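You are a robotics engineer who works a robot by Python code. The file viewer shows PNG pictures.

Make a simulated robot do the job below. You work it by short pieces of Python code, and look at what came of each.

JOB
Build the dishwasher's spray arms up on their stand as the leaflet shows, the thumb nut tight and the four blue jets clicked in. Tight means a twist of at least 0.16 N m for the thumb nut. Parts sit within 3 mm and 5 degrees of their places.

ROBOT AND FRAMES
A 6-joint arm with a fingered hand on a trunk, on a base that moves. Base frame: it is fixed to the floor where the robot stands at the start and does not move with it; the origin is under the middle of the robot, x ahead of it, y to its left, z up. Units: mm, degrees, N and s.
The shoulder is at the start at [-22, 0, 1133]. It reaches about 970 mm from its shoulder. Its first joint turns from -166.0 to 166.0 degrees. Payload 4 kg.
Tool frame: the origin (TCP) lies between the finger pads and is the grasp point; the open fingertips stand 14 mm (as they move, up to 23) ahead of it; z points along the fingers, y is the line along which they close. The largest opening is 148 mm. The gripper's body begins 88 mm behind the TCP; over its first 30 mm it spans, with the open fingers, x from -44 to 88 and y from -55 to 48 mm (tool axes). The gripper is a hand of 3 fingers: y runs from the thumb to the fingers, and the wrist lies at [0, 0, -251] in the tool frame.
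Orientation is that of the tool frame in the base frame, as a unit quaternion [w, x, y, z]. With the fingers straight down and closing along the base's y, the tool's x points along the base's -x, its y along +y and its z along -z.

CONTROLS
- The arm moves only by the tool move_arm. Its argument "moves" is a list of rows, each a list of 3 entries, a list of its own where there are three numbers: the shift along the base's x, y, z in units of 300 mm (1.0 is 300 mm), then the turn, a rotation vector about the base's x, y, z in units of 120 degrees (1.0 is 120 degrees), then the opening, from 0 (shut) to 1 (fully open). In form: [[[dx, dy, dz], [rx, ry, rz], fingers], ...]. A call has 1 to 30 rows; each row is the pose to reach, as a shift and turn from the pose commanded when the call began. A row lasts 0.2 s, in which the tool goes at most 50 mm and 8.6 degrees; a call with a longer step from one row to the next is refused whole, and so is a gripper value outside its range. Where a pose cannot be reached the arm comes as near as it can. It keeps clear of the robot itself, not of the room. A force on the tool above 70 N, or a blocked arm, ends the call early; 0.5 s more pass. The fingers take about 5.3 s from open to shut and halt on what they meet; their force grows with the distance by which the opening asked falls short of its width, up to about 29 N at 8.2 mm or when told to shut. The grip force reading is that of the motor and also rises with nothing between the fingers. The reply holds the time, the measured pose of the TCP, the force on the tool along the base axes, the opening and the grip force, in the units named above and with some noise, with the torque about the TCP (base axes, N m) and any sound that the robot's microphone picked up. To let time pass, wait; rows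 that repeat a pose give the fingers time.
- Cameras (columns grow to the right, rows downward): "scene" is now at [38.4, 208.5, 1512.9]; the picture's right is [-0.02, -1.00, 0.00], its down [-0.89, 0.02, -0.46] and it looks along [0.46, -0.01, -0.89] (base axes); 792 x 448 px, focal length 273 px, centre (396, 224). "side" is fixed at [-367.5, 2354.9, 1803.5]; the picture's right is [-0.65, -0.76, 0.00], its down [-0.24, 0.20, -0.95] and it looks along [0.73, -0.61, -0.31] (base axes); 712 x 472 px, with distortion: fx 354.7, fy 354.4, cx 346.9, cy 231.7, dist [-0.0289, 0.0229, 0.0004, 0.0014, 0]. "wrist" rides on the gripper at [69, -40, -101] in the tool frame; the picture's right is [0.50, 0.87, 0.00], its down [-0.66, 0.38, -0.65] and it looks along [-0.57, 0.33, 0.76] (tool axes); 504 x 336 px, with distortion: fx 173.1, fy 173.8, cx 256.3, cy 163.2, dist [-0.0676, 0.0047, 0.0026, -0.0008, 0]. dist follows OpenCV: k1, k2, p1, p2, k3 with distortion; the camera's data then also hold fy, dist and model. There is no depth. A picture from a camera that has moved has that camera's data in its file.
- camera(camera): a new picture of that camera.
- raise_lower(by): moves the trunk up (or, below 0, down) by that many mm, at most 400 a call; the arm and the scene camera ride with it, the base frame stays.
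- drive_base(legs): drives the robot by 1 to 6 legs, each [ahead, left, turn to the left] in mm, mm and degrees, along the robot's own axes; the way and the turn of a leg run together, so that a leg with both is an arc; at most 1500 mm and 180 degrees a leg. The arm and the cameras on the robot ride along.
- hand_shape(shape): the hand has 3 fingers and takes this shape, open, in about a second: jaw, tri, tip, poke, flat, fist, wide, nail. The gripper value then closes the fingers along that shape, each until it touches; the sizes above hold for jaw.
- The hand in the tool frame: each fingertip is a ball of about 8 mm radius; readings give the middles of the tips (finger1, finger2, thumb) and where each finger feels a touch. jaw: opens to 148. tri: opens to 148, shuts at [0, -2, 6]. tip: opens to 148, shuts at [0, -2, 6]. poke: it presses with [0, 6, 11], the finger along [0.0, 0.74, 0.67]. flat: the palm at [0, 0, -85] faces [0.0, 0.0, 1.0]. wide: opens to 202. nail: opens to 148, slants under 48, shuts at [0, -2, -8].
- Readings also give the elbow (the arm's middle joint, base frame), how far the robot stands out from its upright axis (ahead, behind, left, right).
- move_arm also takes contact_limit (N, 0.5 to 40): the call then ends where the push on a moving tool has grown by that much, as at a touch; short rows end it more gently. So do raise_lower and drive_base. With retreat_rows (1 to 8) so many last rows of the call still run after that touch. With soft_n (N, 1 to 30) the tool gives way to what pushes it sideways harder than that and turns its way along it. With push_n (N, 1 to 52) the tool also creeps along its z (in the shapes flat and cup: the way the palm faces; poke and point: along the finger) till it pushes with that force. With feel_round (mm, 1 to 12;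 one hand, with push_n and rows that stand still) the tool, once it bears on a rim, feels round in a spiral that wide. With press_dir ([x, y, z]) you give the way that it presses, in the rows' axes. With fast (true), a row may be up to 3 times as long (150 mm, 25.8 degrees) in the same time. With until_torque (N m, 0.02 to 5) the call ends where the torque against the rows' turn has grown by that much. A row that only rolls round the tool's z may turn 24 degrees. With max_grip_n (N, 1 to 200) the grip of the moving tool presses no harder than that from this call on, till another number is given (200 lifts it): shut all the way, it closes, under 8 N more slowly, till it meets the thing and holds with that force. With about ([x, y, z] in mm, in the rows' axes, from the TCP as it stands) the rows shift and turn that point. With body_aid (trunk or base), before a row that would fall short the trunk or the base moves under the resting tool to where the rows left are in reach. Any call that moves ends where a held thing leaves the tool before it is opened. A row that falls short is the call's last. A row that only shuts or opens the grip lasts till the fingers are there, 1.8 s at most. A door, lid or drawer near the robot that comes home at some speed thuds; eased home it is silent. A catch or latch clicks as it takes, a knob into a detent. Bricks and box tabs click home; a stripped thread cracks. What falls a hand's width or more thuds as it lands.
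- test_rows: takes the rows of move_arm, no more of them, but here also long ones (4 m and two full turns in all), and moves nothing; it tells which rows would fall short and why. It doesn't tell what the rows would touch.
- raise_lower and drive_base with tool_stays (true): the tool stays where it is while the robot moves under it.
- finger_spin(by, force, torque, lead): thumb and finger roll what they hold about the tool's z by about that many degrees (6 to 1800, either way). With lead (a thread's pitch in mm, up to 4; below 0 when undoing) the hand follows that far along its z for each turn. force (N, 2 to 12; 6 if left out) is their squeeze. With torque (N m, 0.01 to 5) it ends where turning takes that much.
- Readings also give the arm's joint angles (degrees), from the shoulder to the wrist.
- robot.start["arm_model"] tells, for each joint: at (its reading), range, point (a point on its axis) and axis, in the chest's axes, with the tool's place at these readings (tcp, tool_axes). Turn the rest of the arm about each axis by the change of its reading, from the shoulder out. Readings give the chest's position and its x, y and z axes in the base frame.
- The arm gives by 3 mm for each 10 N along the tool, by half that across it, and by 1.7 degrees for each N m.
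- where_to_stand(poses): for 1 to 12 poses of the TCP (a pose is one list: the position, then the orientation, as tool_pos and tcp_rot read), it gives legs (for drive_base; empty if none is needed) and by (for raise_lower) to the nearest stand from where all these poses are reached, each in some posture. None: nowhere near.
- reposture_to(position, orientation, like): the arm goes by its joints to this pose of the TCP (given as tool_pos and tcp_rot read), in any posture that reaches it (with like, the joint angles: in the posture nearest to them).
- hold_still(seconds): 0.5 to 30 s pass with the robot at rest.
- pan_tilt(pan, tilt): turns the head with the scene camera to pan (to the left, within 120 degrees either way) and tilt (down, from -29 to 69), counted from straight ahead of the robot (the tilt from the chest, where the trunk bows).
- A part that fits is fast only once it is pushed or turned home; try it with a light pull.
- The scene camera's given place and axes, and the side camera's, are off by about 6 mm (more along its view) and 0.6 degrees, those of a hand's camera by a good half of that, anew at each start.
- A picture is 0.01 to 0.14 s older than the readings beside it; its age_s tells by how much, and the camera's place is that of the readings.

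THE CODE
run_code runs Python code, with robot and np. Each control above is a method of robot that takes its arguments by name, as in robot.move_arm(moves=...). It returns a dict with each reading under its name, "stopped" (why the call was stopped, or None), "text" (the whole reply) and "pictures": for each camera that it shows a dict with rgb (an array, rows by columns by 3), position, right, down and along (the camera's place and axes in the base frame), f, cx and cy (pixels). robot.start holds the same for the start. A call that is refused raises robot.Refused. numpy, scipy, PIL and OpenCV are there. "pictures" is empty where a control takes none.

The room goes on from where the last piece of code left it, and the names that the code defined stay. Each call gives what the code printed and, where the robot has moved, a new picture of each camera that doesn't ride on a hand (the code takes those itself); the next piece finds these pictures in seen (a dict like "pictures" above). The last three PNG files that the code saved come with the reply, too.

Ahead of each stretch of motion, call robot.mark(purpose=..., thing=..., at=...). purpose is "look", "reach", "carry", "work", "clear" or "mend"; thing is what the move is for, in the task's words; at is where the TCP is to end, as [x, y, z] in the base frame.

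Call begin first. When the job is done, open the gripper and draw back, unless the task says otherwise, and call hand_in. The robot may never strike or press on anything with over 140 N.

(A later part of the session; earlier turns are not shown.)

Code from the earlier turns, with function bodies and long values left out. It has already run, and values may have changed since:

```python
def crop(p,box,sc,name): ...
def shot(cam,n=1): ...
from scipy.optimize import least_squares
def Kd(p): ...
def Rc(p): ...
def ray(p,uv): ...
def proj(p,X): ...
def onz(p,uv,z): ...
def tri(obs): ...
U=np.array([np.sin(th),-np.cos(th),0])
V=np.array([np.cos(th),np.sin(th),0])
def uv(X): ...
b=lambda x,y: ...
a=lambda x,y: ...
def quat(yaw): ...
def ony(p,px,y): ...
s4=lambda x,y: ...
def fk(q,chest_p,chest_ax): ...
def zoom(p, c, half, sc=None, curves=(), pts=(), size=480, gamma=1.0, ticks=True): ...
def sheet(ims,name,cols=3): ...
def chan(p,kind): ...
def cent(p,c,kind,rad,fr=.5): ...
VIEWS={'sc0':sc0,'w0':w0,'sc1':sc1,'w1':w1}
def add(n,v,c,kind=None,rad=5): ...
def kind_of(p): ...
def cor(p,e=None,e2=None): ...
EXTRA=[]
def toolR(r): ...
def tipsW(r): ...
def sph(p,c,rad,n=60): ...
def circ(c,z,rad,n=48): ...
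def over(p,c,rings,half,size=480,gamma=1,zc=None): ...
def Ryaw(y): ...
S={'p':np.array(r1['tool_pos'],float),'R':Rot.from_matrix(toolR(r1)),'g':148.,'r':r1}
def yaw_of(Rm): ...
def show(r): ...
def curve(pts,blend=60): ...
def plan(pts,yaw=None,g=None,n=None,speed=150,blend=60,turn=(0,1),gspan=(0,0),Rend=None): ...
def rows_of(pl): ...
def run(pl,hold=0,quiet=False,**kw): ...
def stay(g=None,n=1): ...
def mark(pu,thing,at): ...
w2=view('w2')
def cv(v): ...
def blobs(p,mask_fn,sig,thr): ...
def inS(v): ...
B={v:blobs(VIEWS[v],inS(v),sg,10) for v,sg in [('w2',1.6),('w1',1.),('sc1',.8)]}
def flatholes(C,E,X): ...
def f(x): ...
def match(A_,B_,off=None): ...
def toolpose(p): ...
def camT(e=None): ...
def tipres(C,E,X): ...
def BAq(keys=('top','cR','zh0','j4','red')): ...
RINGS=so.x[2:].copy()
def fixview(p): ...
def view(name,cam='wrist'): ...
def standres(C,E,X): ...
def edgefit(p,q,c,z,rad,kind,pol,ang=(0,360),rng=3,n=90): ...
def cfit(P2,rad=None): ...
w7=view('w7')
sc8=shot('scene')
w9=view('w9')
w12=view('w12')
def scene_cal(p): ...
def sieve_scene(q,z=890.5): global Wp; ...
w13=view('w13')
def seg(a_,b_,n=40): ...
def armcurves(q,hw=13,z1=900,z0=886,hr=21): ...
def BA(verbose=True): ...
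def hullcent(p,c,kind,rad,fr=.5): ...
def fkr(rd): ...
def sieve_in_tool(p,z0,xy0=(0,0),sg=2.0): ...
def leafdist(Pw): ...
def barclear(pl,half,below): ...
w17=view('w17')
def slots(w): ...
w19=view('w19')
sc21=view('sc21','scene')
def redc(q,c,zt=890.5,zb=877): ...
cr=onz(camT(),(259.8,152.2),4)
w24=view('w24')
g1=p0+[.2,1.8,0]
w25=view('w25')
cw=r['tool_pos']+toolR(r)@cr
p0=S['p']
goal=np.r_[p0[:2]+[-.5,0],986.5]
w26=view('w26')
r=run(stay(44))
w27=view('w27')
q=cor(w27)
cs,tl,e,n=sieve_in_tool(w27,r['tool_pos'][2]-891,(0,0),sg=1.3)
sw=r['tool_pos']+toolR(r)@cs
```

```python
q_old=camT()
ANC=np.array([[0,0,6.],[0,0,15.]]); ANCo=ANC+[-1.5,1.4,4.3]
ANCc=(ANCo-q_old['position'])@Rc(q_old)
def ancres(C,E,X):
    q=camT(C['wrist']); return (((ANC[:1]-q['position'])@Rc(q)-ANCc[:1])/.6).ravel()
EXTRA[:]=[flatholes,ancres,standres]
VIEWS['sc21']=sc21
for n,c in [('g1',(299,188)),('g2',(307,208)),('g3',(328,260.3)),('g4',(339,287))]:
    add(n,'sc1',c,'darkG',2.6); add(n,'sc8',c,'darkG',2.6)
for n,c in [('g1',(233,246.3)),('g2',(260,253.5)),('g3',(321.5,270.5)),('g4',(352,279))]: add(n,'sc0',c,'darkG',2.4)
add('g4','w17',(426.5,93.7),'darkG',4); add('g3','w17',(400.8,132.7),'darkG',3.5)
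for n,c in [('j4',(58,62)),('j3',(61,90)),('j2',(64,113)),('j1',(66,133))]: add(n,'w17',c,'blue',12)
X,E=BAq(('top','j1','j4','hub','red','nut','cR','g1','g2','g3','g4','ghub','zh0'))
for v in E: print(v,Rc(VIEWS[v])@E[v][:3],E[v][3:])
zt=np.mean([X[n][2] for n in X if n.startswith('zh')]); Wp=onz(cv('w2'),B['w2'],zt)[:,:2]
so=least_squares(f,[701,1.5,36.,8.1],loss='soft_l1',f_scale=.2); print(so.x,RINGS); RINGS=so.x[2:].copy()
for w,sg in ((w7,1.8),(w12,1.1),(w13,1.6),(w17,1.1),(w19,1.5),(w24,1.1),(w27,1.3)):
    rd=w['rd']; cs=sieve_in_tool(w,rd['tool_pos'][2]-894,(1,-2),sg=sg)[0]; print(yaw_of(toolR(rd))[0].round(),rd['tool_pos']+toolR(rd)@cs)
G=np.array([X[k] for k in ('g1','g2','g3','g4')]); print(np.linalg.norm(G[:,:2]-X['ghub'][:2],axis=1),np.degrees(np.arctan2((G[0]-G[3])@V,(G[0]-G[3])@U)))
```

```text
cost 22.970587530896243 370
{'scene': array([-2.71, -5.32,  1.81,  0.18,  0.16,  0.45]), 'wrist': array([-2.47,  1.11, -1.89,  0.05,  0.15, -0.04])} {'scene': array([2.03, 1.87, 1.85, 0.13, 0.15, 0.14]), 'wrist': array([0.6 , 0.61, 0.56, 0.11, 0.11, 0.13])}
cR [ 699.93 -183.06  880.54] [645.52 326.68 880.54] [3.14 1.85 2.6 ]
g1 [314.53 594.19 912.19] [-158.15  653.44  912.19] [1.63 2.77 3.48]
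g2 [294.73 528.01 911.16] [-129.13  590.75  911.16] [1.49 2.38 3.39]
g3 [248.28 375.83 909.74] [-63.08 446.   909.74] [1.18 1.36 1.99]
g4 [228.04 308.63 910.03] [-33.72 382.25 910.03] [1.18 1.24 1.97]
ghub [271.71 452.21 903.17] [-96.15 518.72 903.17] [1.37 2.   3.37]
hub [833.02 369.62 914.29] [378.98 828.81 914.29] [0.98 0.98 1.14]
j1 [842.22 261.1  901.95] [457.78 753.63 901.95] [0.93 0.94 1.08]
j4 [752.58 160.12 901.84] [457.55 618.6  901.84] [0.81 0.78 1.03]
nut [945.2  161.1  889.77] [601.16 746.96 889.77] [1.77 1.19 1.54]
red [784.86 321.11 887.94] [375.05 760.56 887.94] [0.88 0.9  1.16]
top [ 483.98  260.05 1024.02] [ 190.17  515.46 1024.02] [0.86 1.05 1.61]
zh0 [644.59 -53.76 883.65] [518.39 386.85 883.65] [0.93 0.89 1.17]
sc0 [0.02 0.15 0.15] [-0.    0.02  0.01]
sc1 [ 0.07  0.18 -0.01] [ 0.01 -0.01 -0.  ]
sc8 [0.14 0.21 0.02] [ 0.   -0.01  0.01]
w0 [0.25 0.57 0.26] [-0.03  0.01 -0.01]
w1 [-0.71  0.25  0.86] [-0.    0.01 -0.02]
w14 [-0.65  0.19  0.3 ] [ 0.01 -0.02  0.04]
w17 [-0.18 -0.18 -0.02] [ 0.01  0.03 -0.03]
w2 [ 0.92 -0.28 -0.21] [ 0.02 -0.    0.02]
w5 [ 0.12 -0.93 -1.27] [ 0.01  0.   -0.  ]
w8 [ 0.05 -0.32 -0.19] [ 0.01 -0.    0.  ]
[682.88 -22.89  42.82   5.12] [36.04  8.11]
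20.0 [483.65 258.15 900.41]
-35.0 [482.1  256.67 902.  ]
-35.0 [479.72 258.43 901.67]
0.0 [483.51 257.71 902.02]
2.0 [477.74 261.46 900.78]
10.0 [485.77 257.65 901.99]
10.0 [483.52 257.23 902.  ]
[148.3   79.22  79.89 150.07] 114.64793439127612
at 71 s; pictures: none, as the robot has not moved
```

```python
so=min((least_squares(f,[699.5+dx,-.3+dy,36.,8.1],loss='soft_l1',f_scale=.2,bounds=([690,-10,34,7.6],[710,10,38,8.6])) for dx in (-1,0,1) for dy in (-1,0,1)),key=lambda s_:s_.cost); print(so.x,np.median(np.abs(so.fun))); RINGS=so.x[2:].copy()
for w,sg in ((w7,1.8),(w12,1.1),(w13,1.6),(w17,1.1),(w19,1.5),(w24,1.1),(w27,1.3)):
    rd=w['rd']; cs=sieve_in_tool(w,rd['tool_pos'][2]-895,(1,-2),sg=sg); print(yaw_of(toolR(rd))[0].round(),rd['tool_pos']+toolR(rd)@cs[0],cs[1:])
GH=X['ghub']; ga=np.radians(114.65); GD=np.cos(ga)*U+np.sin(ga)*V
def greenc(q,c,d,zt,hr=20,hw=8,zb=None,bt=None,bb=None):
    n=np.cross([0,0,1],d); o=np.r_[c[:2],0]; zb=zt-22 if zb is None else zb; bt=zt-3 if bt is None else bt; bb=zt-18 if bb is None else bb
    return [proj(q,circ(c,zt,hr)),proj(q,circ(c,zt,8)),proj(q,circ(c,zb,hr))]+[proj(q,seg(o-165*d+sg*hw*n+[0,0,z],o+165*d+sg*hw*n+[0,0,z],80)) for sg,z in ((1,bt),(-1,bt),(-1,bb))]
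sheet([zoom(sc8,(320,240),(35,62),sc=7,curves=greenc(cv('sc8'),GH,GD,904)),zoom(w17,(405,115),(35,45),sc=7,curves=greenc(cv('w17'),GH,GD,904)),zoom(VIEWS['w5'],(322,232),(30,30),sc=8,curves=greenc(cv('w5'),GH,GD,904))],'b.png')
```

```text
[699.56  -0.56  35.98   8.11] 0.059175187682335206
20.0 [483.16 260.92 897.03] (array([-0.08,  0.02]), np.float64(0.06410393480274656), 148)
-35.0 [484.15 258.62 895.02] (array([ 0.17, -0.24]), np.float64(0.05851078696865031), 215)
-35.0 [481.68 260.4  895.73] (array([ 0.13, -0.13]), np.float64(0.05769839251024944), 162)
0.0 [483.97 260.4  895.79] (array([-0.43,  0.22]), np.float64(0.05743094974895868), 140)
2.0 [485.67 260.2  896.14] (array([-1.9 ,  1.11]), np.float64(0.10610125156479366), 112)
10.0 [485.48 260.26 896.5 ] (array([-0.11, -0.23]), np.float64(0.0691704805071538), 169)
10.0 [483.66 260.13 895.55] (array([-0.52,  0.16]), np.float64(0.0755407084416575), 141)
at 71 s; pictures: b.png
```

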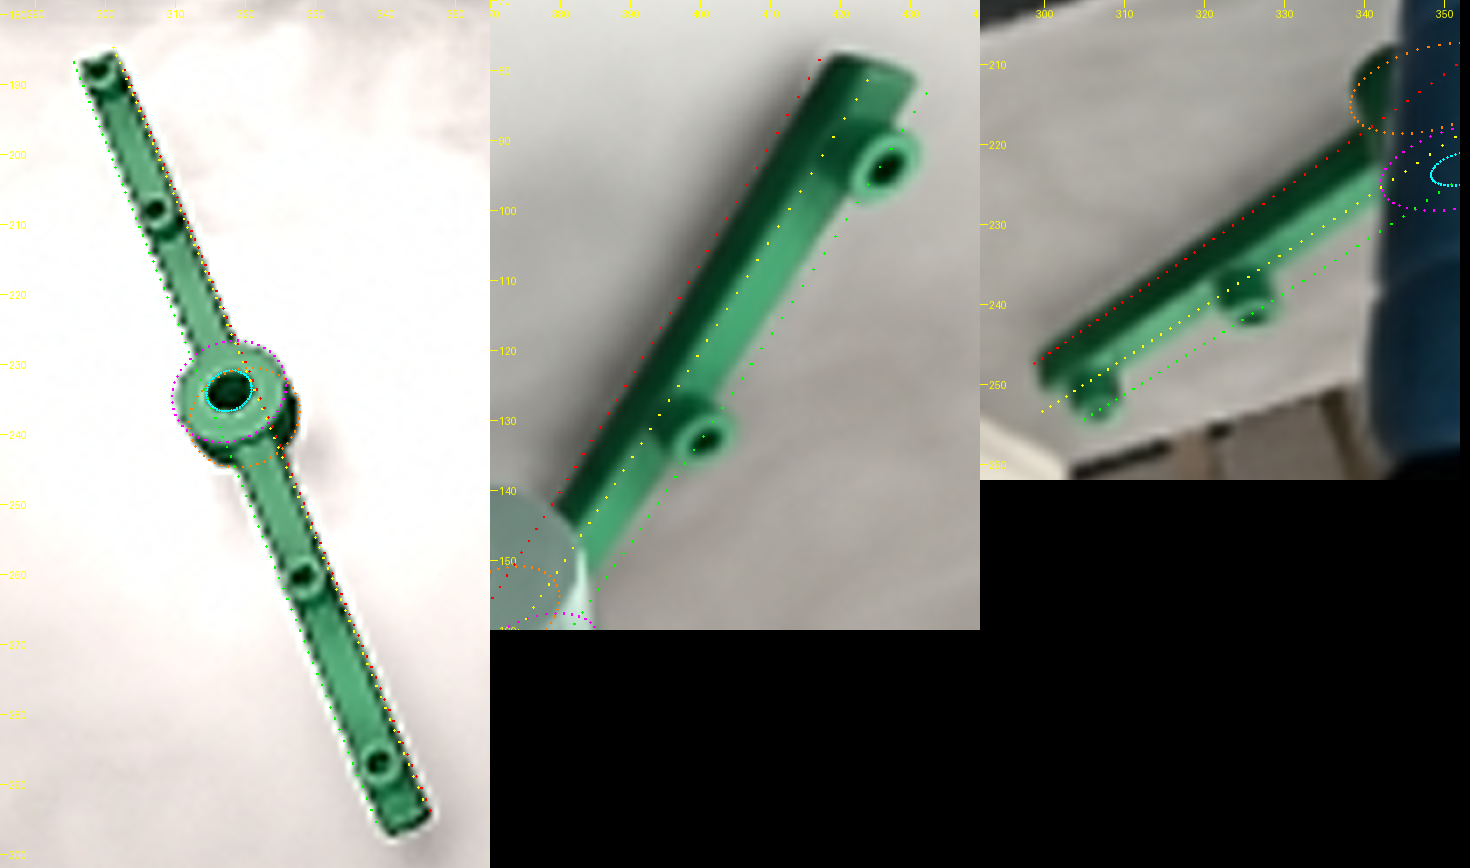

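```python
ST=np.array([484.,260.1,1025]); 
p0=S['p']; yw=24.65; goal=np.r_[(GH+Ryaw(yw).apply([0,2.5,0]))[:2],936]
pl=plan([[p0[0],p0[1],1064],[goal[0],goal[1],1040],goal],yaw=yw,g=60,gspan=(0,.5),blend=[22,100],speed=170,turn=(.2,.9))
print(len(pl),robot.test_rows(moves=rows_of(pl))['text'])
mark('reach','green rinse arm',np.r_[goal[:2],898])
r=run(pl,hold=1)
w28=view('w28'); sc28=view('sc28','scene'); q=cor(w28)
zoom(w28,(252,168),(252,168),sc=3,curves=greenc(q,GH,GD,904,19.5,7,880.5,899,886),pts=[proj(q,X[k]) for k in ('g1','g2','g3','g4')]).save('a.png')
```

```text
13 every row is in reach
fingertips at the last pose, as now bent (base frame): [[247.0, 434.0, 929.0], [262.0, 483.0, 930.0], [297.0, 446.0, 929.0]]
t 74.0 pos [267.2, 453.4, 935.1] cmd [269.31 452.93 936.  ] ypr [24.83  0.   -0.  ] F [-0.8, 0.1, -0.1] T [-0.04, -0.01, -0.02] gap 59.6 grip 0.0 tips [[32.8, 18.4, 6.3], [-33.8, 19.3, 6.4], [-0.2, -38.0, 6.1]]
   stopped: None {"joints allow a turn about the tool's z of": [230.0, -110.0]}
at 74 s; pictures: scene, side, a.png
```

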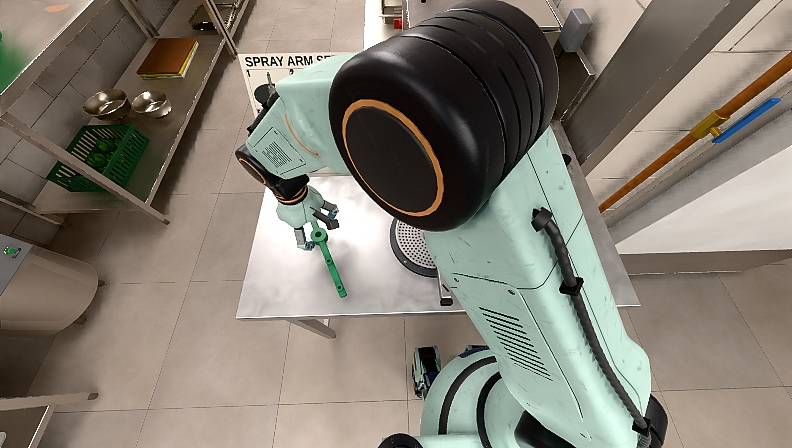

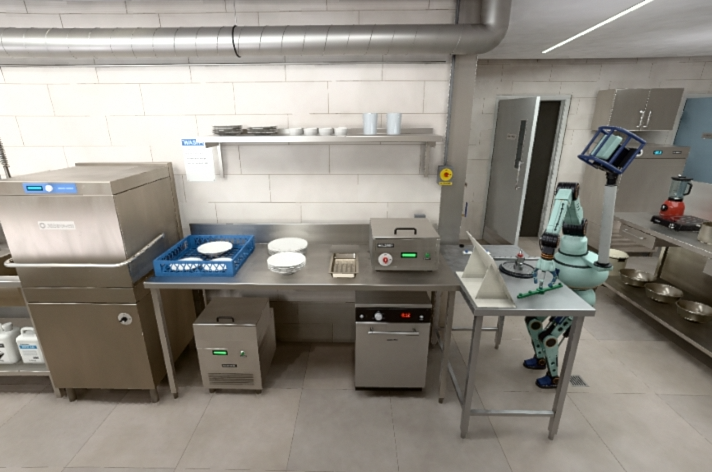

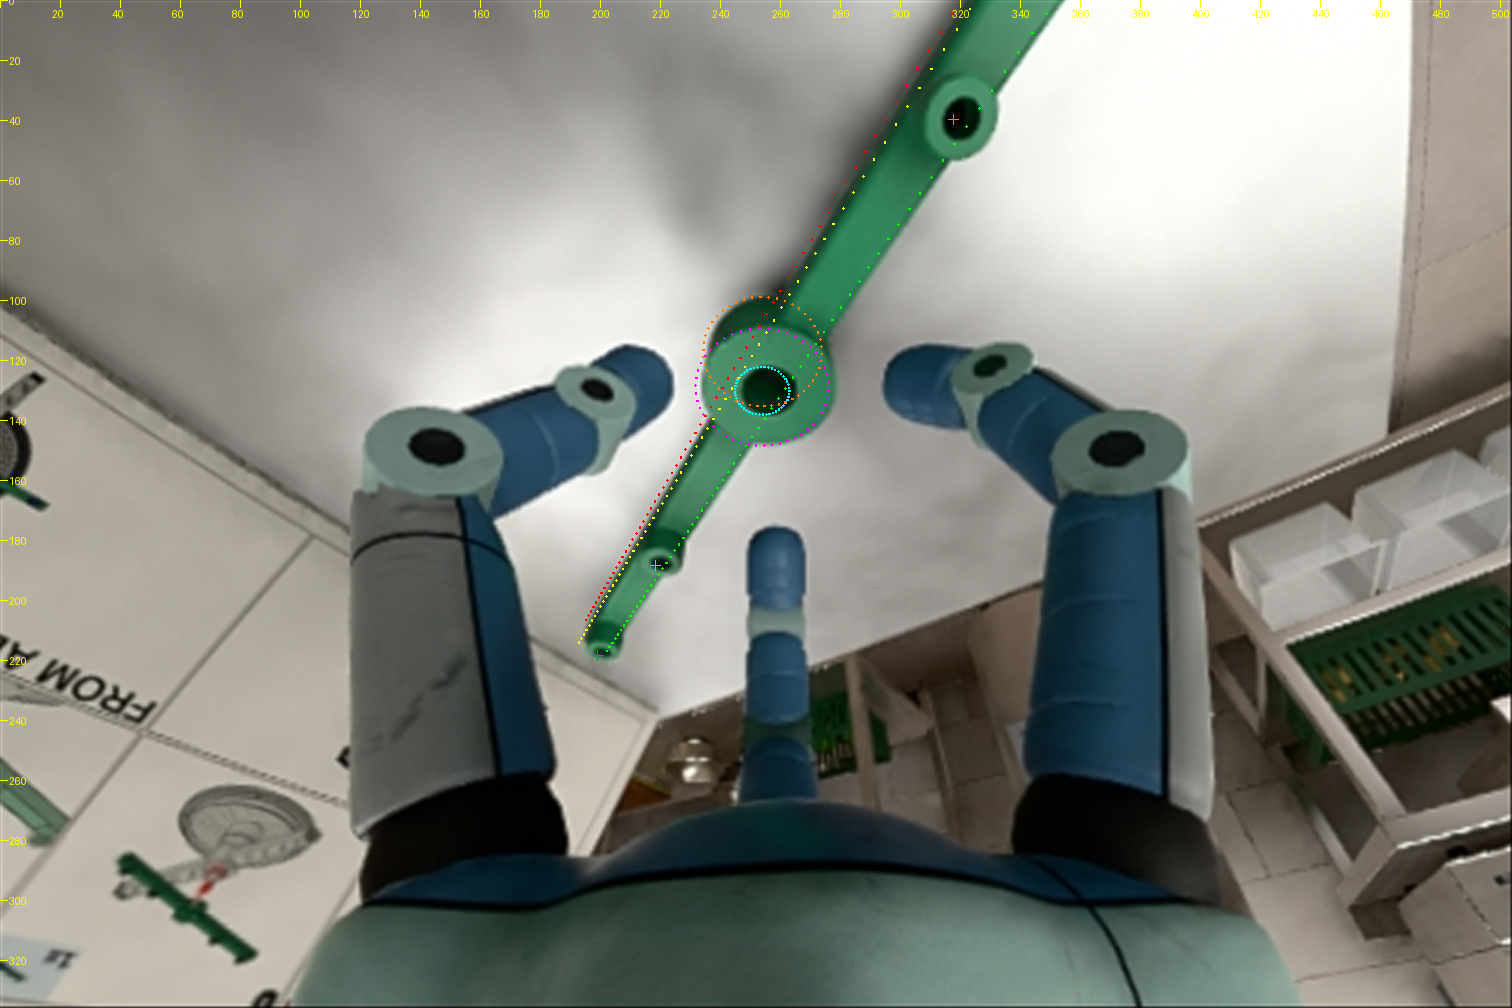

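```python
add('ghub','w28',hullcent(w28,(256,129.5),'darkG',13,.4)); add('g3','w28',hullcent(w28,(320,39),'darkG',10,.4)); add('g2','w28',(220.3,187.2),'darkG',4.5); add('g1','w28',(200.7,216.6))
X,E=BAq(('g1','g2','g3','g4','ghub')); e28=Rc(w28)@E['w28'][:3]; print(e28)
GH=X['ghub']-e28
goal=S['p']+(np.r_[GH[:2],897.5-e28[2]]-toolR(r)@[1,-2.3,0]-r['tool_pos']); print(goal)
mark('reach','green rinse arm',goal)
r=run(plan([goal],n=5))
w29=view('w29'); q=cor(w29); c=hullcent(w29,proj(q,GH),'darkG',16,.4); chk=toolR(r).T@(onz(q,c,GH[2])-r['tool_pos']); print(chk)
if np.linalg.norm(chk[:2]-[1,-2])<3.5:
    r=run(stay(0,2),max_grip_n=15)
w30=view('w30')
sheet([zoom(w,(256,140),(130,130),sc=3,curves=greenc(cor(w),GH,GD,GH[2],19.5,7,880.5,899,886)) for w in (w29,w30)],'a.png')
```

```text
cost 24.619926341202685 384
{'scene': array([-2.81, -4.84,  1.43,  0.17,  0.17,  0.38]), 'wrist': array([-2.52,  1.04, -1.96,  0.05,  0.16, -0.09])} {'scene': array([1.97, 1.75, 1.68, 0.12, 0.14, 0.12]), 'wrist': array([0.58, 0.61, 0.56, 0.1 , 0.11, 0.11])}
g1 [314.5  595.97 908.83] [-159.35  654.75  908.83] [1.17 1.9  1.76]
g2 [293.96 527.84 910.55] [-129.59  590.11  910.55] [1.07 1.67 1.82]
g3 [247.79 375.35 909.37] [-63.13 445.31 909.37] [0.97 1.   1.5 ]
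g4 [227.53 308.22 909.57] [-33.82 381.61 909.57] [0.99 1.   1.56]
ghub [270.93 451.81 903.47] [-96.47 517.91 903.47] [1.   1.37 2.02]
[1.07 0.18 0.32]
[270.05 452.78 898.08]
t 75.3 pos [269.0, 453.3, 897.3] cmd [270.05 452.78 898.08] ypr [24.67 -0.07 -0.09] F [0.2, -0.6, 0.1] T [-0.02, -0.02, -0.01] gap 59.6 grip 0.0 tips [[32.8, 18.4, 6.3], [-33.8, 19.3, 6.4], [-0.2, -38.0, 6.1]]
   stopped: None {"joints allow a turn about the tool's z of": [230.0, -110.0]}
[ 1.45 -2.98 -5.85]
t 77.2 pos [269.0, 453.3, 897.2] cmd [270.05 452.78 898.08] ypr [24.67  0.09 -0.07] F [-0.2, 0.2, 0.2] T [-0.01, 0.02, -0.01] gap 36.1 grip 10.4 tips [[21.2, 13.2, 4.6], [-20.1, 13.8, 5.1], [-0.7, -26.4, 6.2]]
   stopped: None {'mean force': [0.03, 0.26, 0.06], 'touch': [[17.9, 10.4, 4.9], [-16.2, 9.8, 5.1], [-0.5, -20.2, 5.6]], "joints allow a turn about the tool's z of": [230.0, -110.0]}
at 77 s; pictures: scene, side, a.png
```

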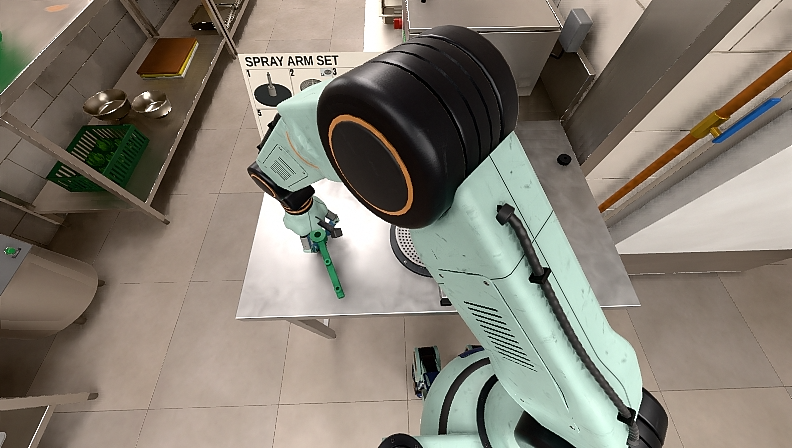

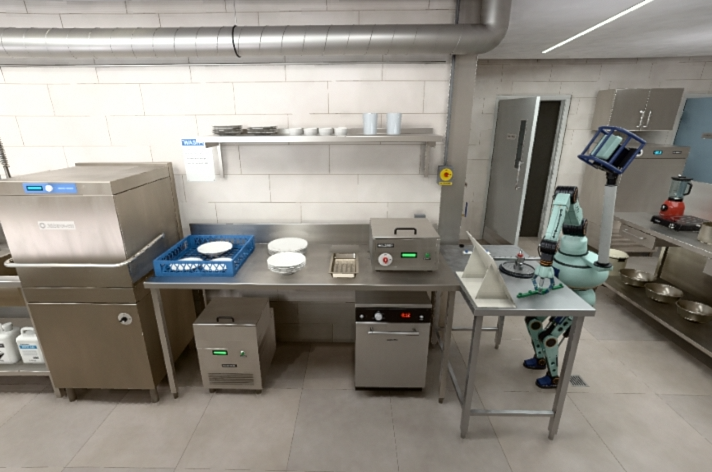

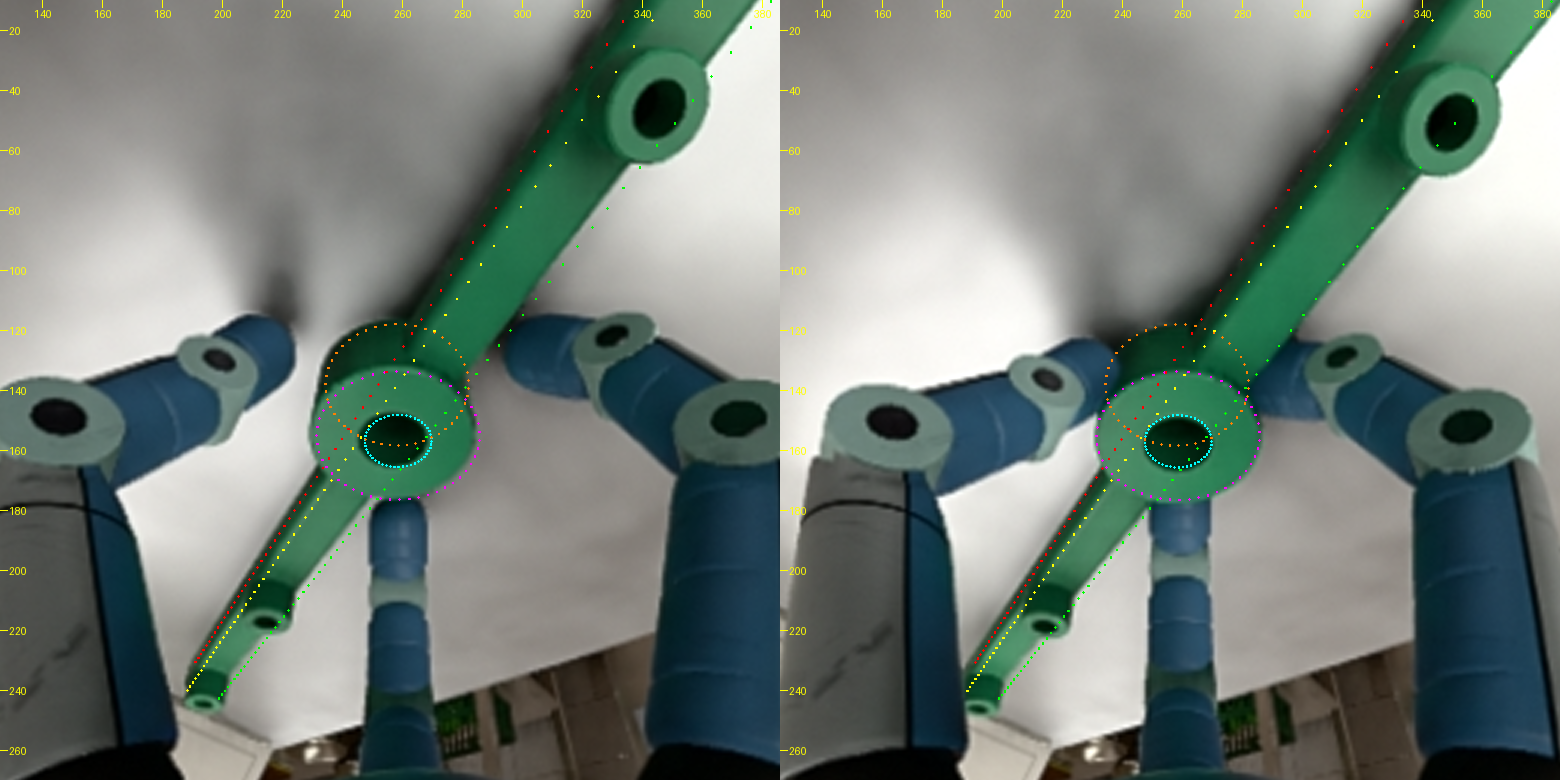

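```python
def green_in_tool(w):
    h_=onz(camT(),hullcent(w,(259,157.5),'darkG',16,.4),-6); s3=onz(camT(),hullcent(w,(350,51),'darkG',14,.4),-12); s2=onz(camT(),cent(w,(214,218.5),'darkG',4.5),-12)
    return h_,s3,s2,np.degrees(np.arctan2((s3-s2)[1],(s3-s2)[0]))
cg,s3,s2,an=green_in_tool(w30); print(cg,s3,s2,an)
yw=90+an
goal=np.r_[ST[:2]-Ryaw(yw).apply(cg)[:2],1049]
p0=S['p']
pl=plan([[p0[0],p0[1],1072],[goal[0],goal[1],1072],goal],yaw=yw,blend=[105,22],speed=140,turn=(.2,.88))
print(barclear(pl,168,17).T[:2])
print(len(pl),robot.test_rows(moves=rows_of(pl))['text'])
mark('carry','green rinse arm',np.r_[goal[:2],1008])
r=run(pl,hold=1)
w31=view('w31'); sc31=view('sc31','scene'); q=cor(w31)
cg,s3,s2,an=green_in_tool(w31); print(cg,s3,s2,an); cw=r['tool_pos']+toolR(r)@cg; print(cw)
cs,tl,e,n=sieve_in_tool(w31,r['tool_pos'][2]-895.7,(1,-1),sg=1.1); sw=r['tool_pos']+toolR(r)@cs; print(cs,tl,e,n,sw)
sheet([zoom(w31,(260,125),60,size=800,curves=[proj(q,circ(sw,z,rad)) for z,rad in [(978.5,25.5),(991,15.5)]]+[proj(q,circ(cw,cw[2],8)),proj(q,circ(cw,cw[2]-23,19.5))]),
zoom(sc31,(440,205),50,size=800)],'a.png')
```

```text
[ 1.05 -1.24 -6.  ] [ 81.08   0.25 -12.  ] [-81.38  -2.54 -12.  ] 0.9870718072301292
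[[ 39.  43.  49.  58.  69.  83. 103. 125. 146. 166. 184. 203. 221. 238. 253. 263. 263. 261. 256. 252. 251.]
 [261. 261. 261. 261. 261. 260. 246. 221. 185. 146. 107.  74.  50.  37.  33.  33.  33.  29.  19.  12.  10.]]
21 every row is in reach
fingertips at the last pose, as now bent (base frame): [[490.0, 237.0, 1043.0], [458.0, 264.0, 1043.0], [498.0, 280.0, 1042.0]]
t 81.7 pos [481.2, 260.9, 1048.0] cmd [ 482.39  259.84 1049.  ] ypr [90.64  0.08 -0.21] F [-0.9, 0.0, 0.4] T [-0.01, 0.02, -0.02] gap 34.9 grip 15.4 tips [[22.5, 11.5, 5.2], [-20.0, 10.7, 4.5], [-0.7, -26.4, 6.2]]
   stopped: None {'touch': [[17.5, 8.8, 4.8], [-15.1, 8.0, 5.0], [0.5, -21.0, 5.7]], "joints allow a turn about the tool's z of": [330.0, -10.0]}
[ 0.97 -2.51 -6.  ] [ 81.22  -2.5  -12.  ] [-82.28  -2.76 -12.  ] 0.09221145465846908
[ 483.58  262.19 1053.99]
[  2.41  -1.35 154.32] [ 0.26 -2.34] 0.07651094711888895 122 [483.68 259.76 893.68]
at 82 s; pictures: scene, side, a.png
```

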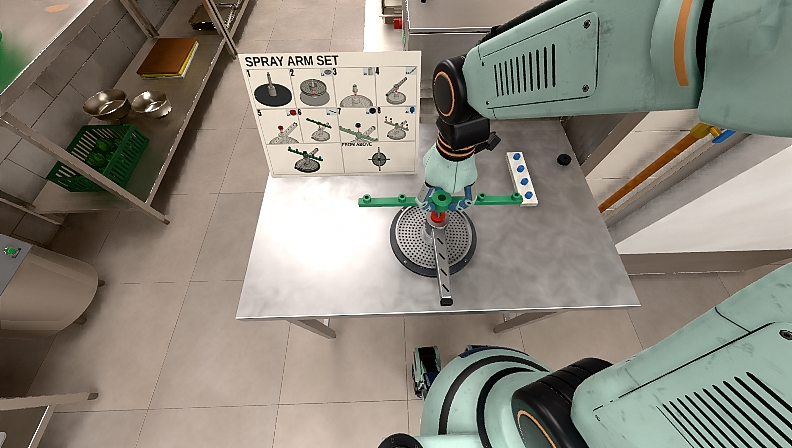

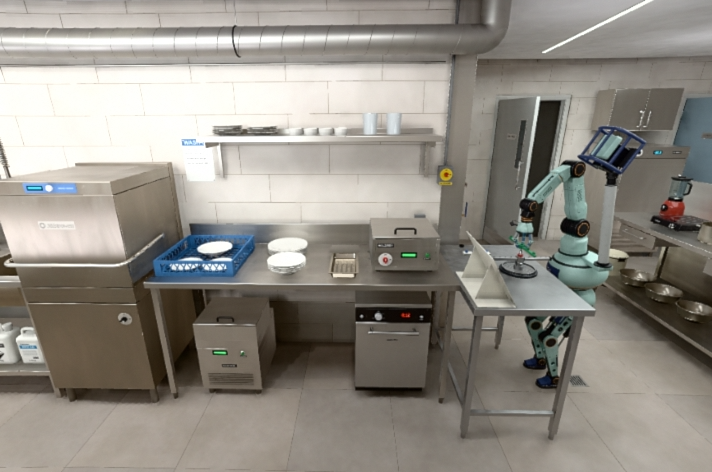

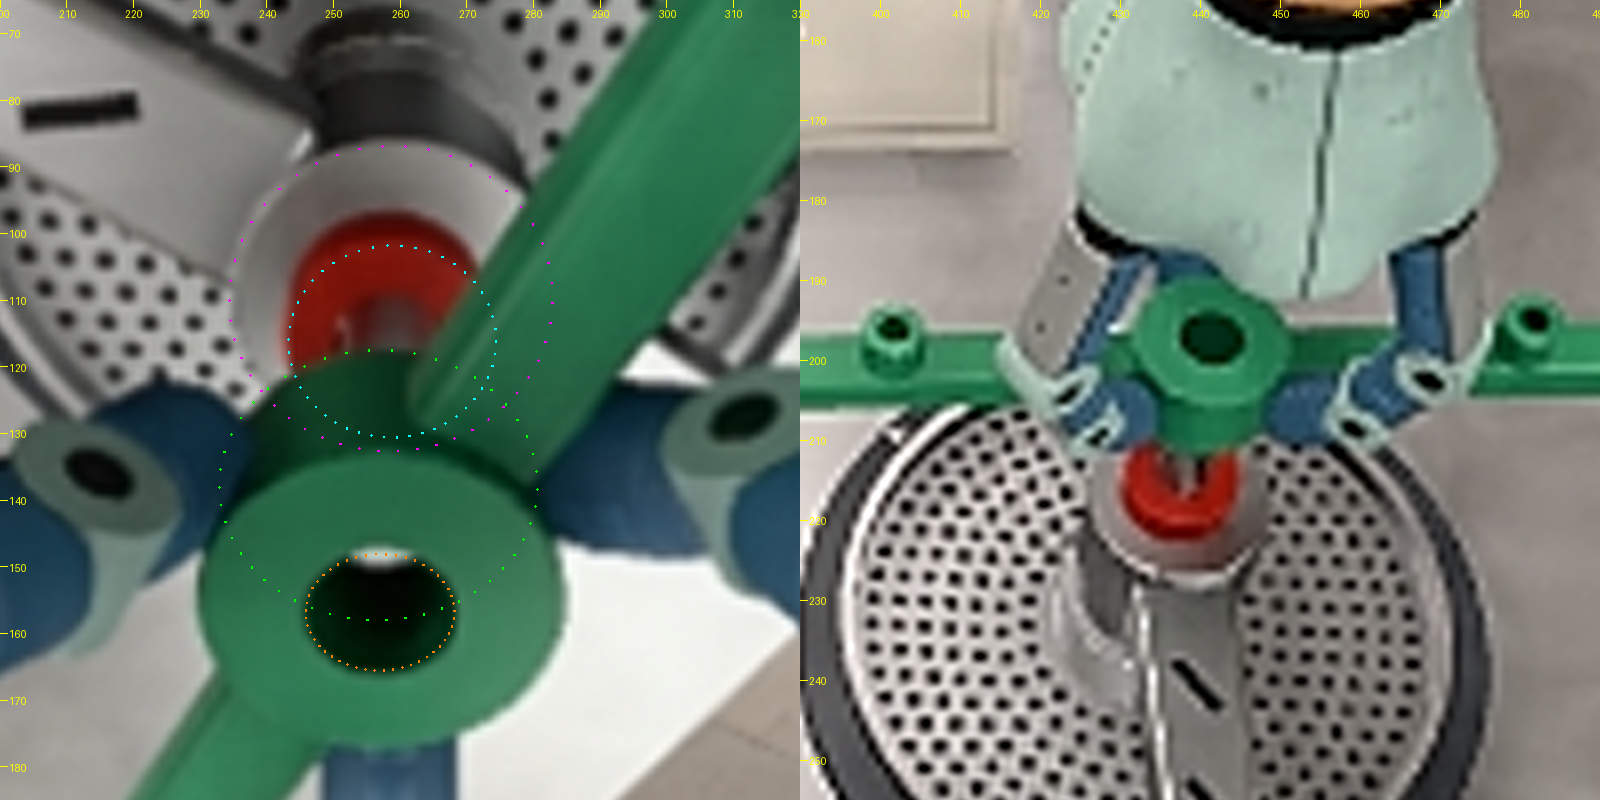

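```python
def axis_w(p,sg=1.1):
    q=cor(p); c0=np.array([484,260.1,895.7])
    Bp=blobs(p,lambda o:np.abs(np.linalg.norm(onz(q,o,c0[2])[:,:2]-c0[:2],axis=1)-57)<24,sg,12)
    def g(x):
        rr=np.linalg.norm(onz(q,Bp,x[2])[:,:2]-x[:2],axis=1); return rr-RINGS[0]-RINGS[1]*np.clip(np.round((rr-RINGS[0])/RINGS[1]),0,6)
    best=min((least_squares(g,c0+[dx,dy,dz],loss='cauchy',f_scale=.25,bounds=(c0-7,c0+7)) for dx in(-2,0,2) for dy in (-2,0,2) for dz in (-2,2)),key=lambda s_:s_.cost)
    return best.x,np.median(np.abs(best.fun))
print(axis_w(w31),axis_w(w27,1.3),axis_w(w24),axis_w(w19,1.5))
qs=scene_cal(sc31); print(qs['shift'],sieve_scene(qs,895.7),onz(qs,cent(sc31,(441.3,197.2),'darkG',5.5),1054), onz(qs,(437.5,216.8),978.5))
q=cor(w27); sw27=axis_w(w27,1.3)[0]; print('stud in w27',onz(q,(260.8,184.7),1025.3+sw27[2]-895.7)-sw27, 'ring',onz(q,(260.1,149.3),991+sw27[2]-895.7)-sw27)
q=cor(w13); sw13=axis_w(w13,1.6)[0]; print('stud in w13',onz(q,(264,235.2),1025.3+sw13[2]-895.7)-sw13)
```

```text
(array([483.66, 259.79, 894.54]), np.float64(0.05939528486690193)) (array([483.78, 260.01, 895.57]), np.float64(0.07099339349648659)) (array([485.69, 260.16, 896.52]), np.float64(0.07710541193691256)) (array([485.72, 260.05, 895.75]), np.float64(0.06890956745509413))
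[-0.01  0.  ] [483.79 259.52  35.86   8.14] [ 485.34  262.16 1054.  ] [484.91 258.91 978.5 ]
stud in w27 [  0.17   1.24 129.6 ] ring [-0.02 -0.18 95.3 ]
stud in w13 [  2.61   2.29 129.6 ]
at 82 s; pictures: none, as the robot has not moved
```

```python
p0=S['p']; g1=p0+[-.4,-2.6,0]; goal=np.r_[g1[:2],1005.5]
mark('carry','green rinse arm',goal)
r=run(plan([np.r_[g1[:2],1044],goal],n=13,blend=3,yaw=90.3,turn=(0,.2)),contact_limit=5)
w32=view('w32'); sc32=view('sc32','scene'); q=cor(w32)
sw,e=axis_w(w32,1.2); print(sw,e,r['tool_pos']+toolR(r)@cg)
sheet([zoom(w32,(260,145),60,size=800,curves=[proj(q,circ(sw,z+sw[2]-895.7,rad)) for z,rad in [(978.5,25.5),(1014,19.5),(1027,3)]]),zoom(sc32,(440,210),50,size=800)],'a.png')
```

```text
t 84.8 pos [481.2, 258.1, 1008.4] cmd [ 481.2  258.1 1008.4] ypr [90.17  0.   -0.  ] F [0.5, 1.9, 1.2] T [0.03, -0.07, -0.02] gap 35.3 grip 15.1 tips [[21.6, 11.4, 4.9], [-20.0, 10.7, 4.5], [-0.7, -26.4, 6.2]]
   stopped: stopped in row 13: the force on the tool changed by as much as was asked; the commanded pose now lies on the row's line, as far along as the tool got {'touch': [[17.9, 8.0, 5.0], [-16.3, 7.7, 5.9], [0.5, -21.6, 6.1]], "joints allow a turn about the tool's z of": [330.0, -10.0], 'stopped in row 13': "the force on the tool changed by as much as was asked; the commanded pose now lies on the row's line, as far along as the tool got"}
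[483.57 259.96 896.01] 0.07277673588381717 [ 483.58  259.34 1014.4 ]
at 85 s; pictures: scene, side, a.png
```

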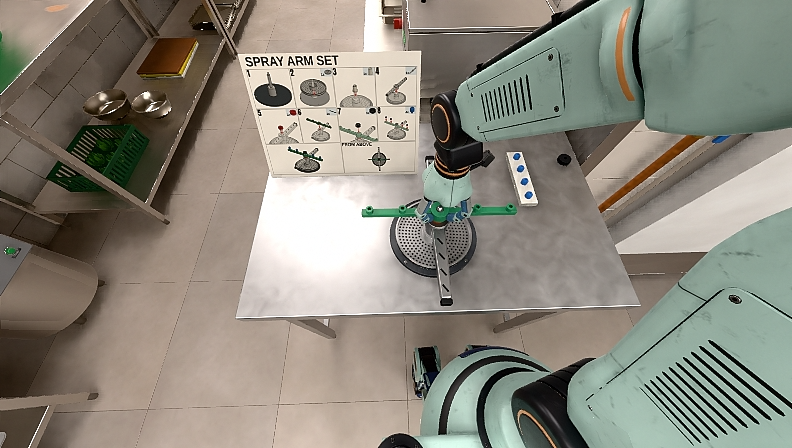

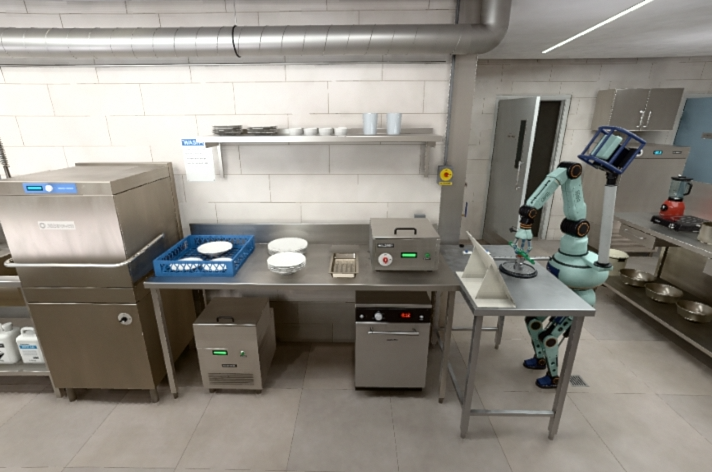

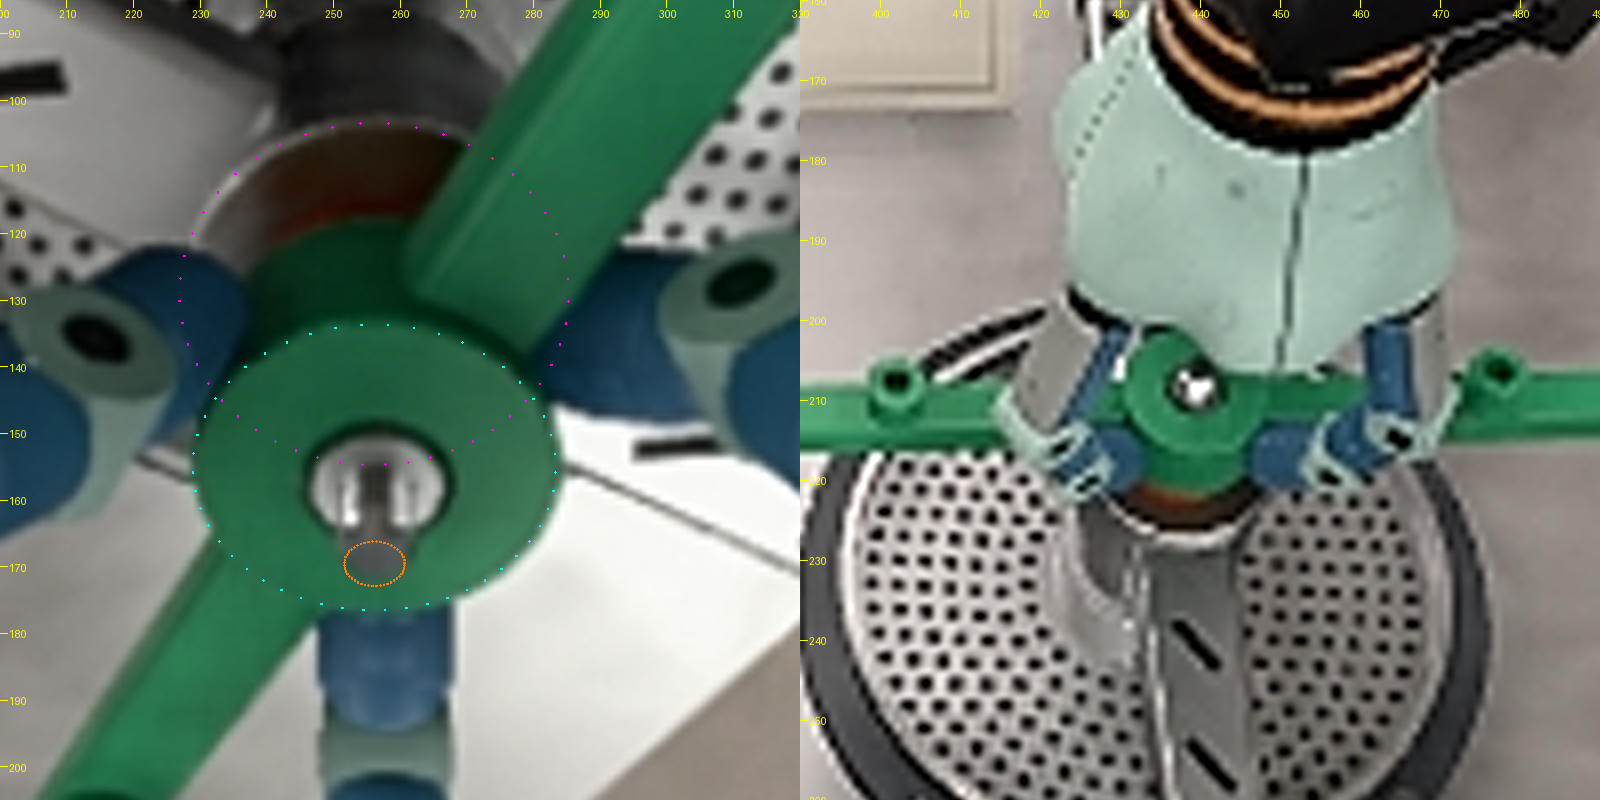

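```python
S['p']=np.r_[goal[:2],1008.4]; S['R']=Ryaw(90.3)
mark('clear','green rinse arm',S['p']+[0,0,55])
r=run(stay(50))
r=robot.hand_shape(shape='tip'); S['r']=r; S['g']=148.; show(r)
w33=view('w33')
NT=X['nut'].copy()
p0=S['p']; yw=10; goal=np.r_[NT[:2],928]
pl=plan([[p0[0],p0[1],1068],[goal[0],goal[1],1060],goal],yaw=yw,g=52,blend=[22,115],speed=160,turn=(.12,.9))
print(len(pl),robot.test_rows(moves=rows_of(pl))['text'])
mark('reach','thumb nut',np.r_[goal[:2],898])
r=run(pl,hold=1)
w34=view('w34'); sc34=view('sc34','scene'); q=cor(w34)
def nutc(q,c,zt=898,zb=880.5,rad=18): return [proj(q,circ(c,z,r_)) for z,r_ in [(zt,rad),(zt,4),(zb,rad)]]
sheet([zoom(w34,proj(q,NT),35,size=600,gamma=.45,curves=nutc(q,NT)),zoom(w9,proj(cor(w9),NT),22,size=600,gamma=.45,curves=nutc(cor(w9),NT)),zoom(w2,proj(cv('w2'),NT),15,size=600,gamma=.45,curves=nutc(cv('w2'),NT))],'a.png')
zoom(sc34,(440,230),(90,90),sc=6).save('b.png')
```

```text
t 85.9 pos [481.1, 258.1, 1008.1] cmd [ 481.99  257.24 1008.4 ] ypr [90.03  0.   -0.  ] F [0.2, -0.3, -0.9] T [-0.02, 0.0, 0.01] gap 51.6 grip 0.1 tips [[28.7, 17.1, 6.0], [-28.8, 16.5, 6.4], [-0.3, -32.6, 5.5]]
   stopped: None {'mean force': [-0.06, -0.14, 0.84], "joints allow a turn about the tool's z of": [330.0, -10.0]}
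t 86.8 pos [481.1, 258.1, 1008.1] cmd [ 481.99  257.24 1008.4 ] ypr [90.17  0.   -0.  ] F [0.1, 0.2, 0.1] T [0.01, 0.03, 0.0] gap 140.7 grip 0.1 tips [[70.0, 40.8, 6.3], [-69.1, 40.2, 5.9], [-0.3, -81.7, 5.7]]
22 every row is in reach
fingertips at the last pose, as now bent (base frame): [[873.0, 124.0, 921.0], [946.0, 244.0, 921.0], [1015.0, 120.0, 921.0]]
t 91.8 pos [944.3, 161.7, 926.9] cmd [945.38 161.26 928.  ] ypr [10.17 -0.07 -0.36] F [-1.1, 0.5, -0.6] T [-0.02, -0.03, -0.03] gap 51.8 grip 0.0 tips [[28.9, 17.3, 6.1], [-29.3, 17.0, 5.6], [-0.4, -33.2, 6.2]]
   stopped: None {'touch': [None, None, [2.4, -69.1, -44.4]], "joints allow a turn about the tool's z of": [300.0, -40.0]}
at 92 s; pictures: scene, side, a.png, b.png
```

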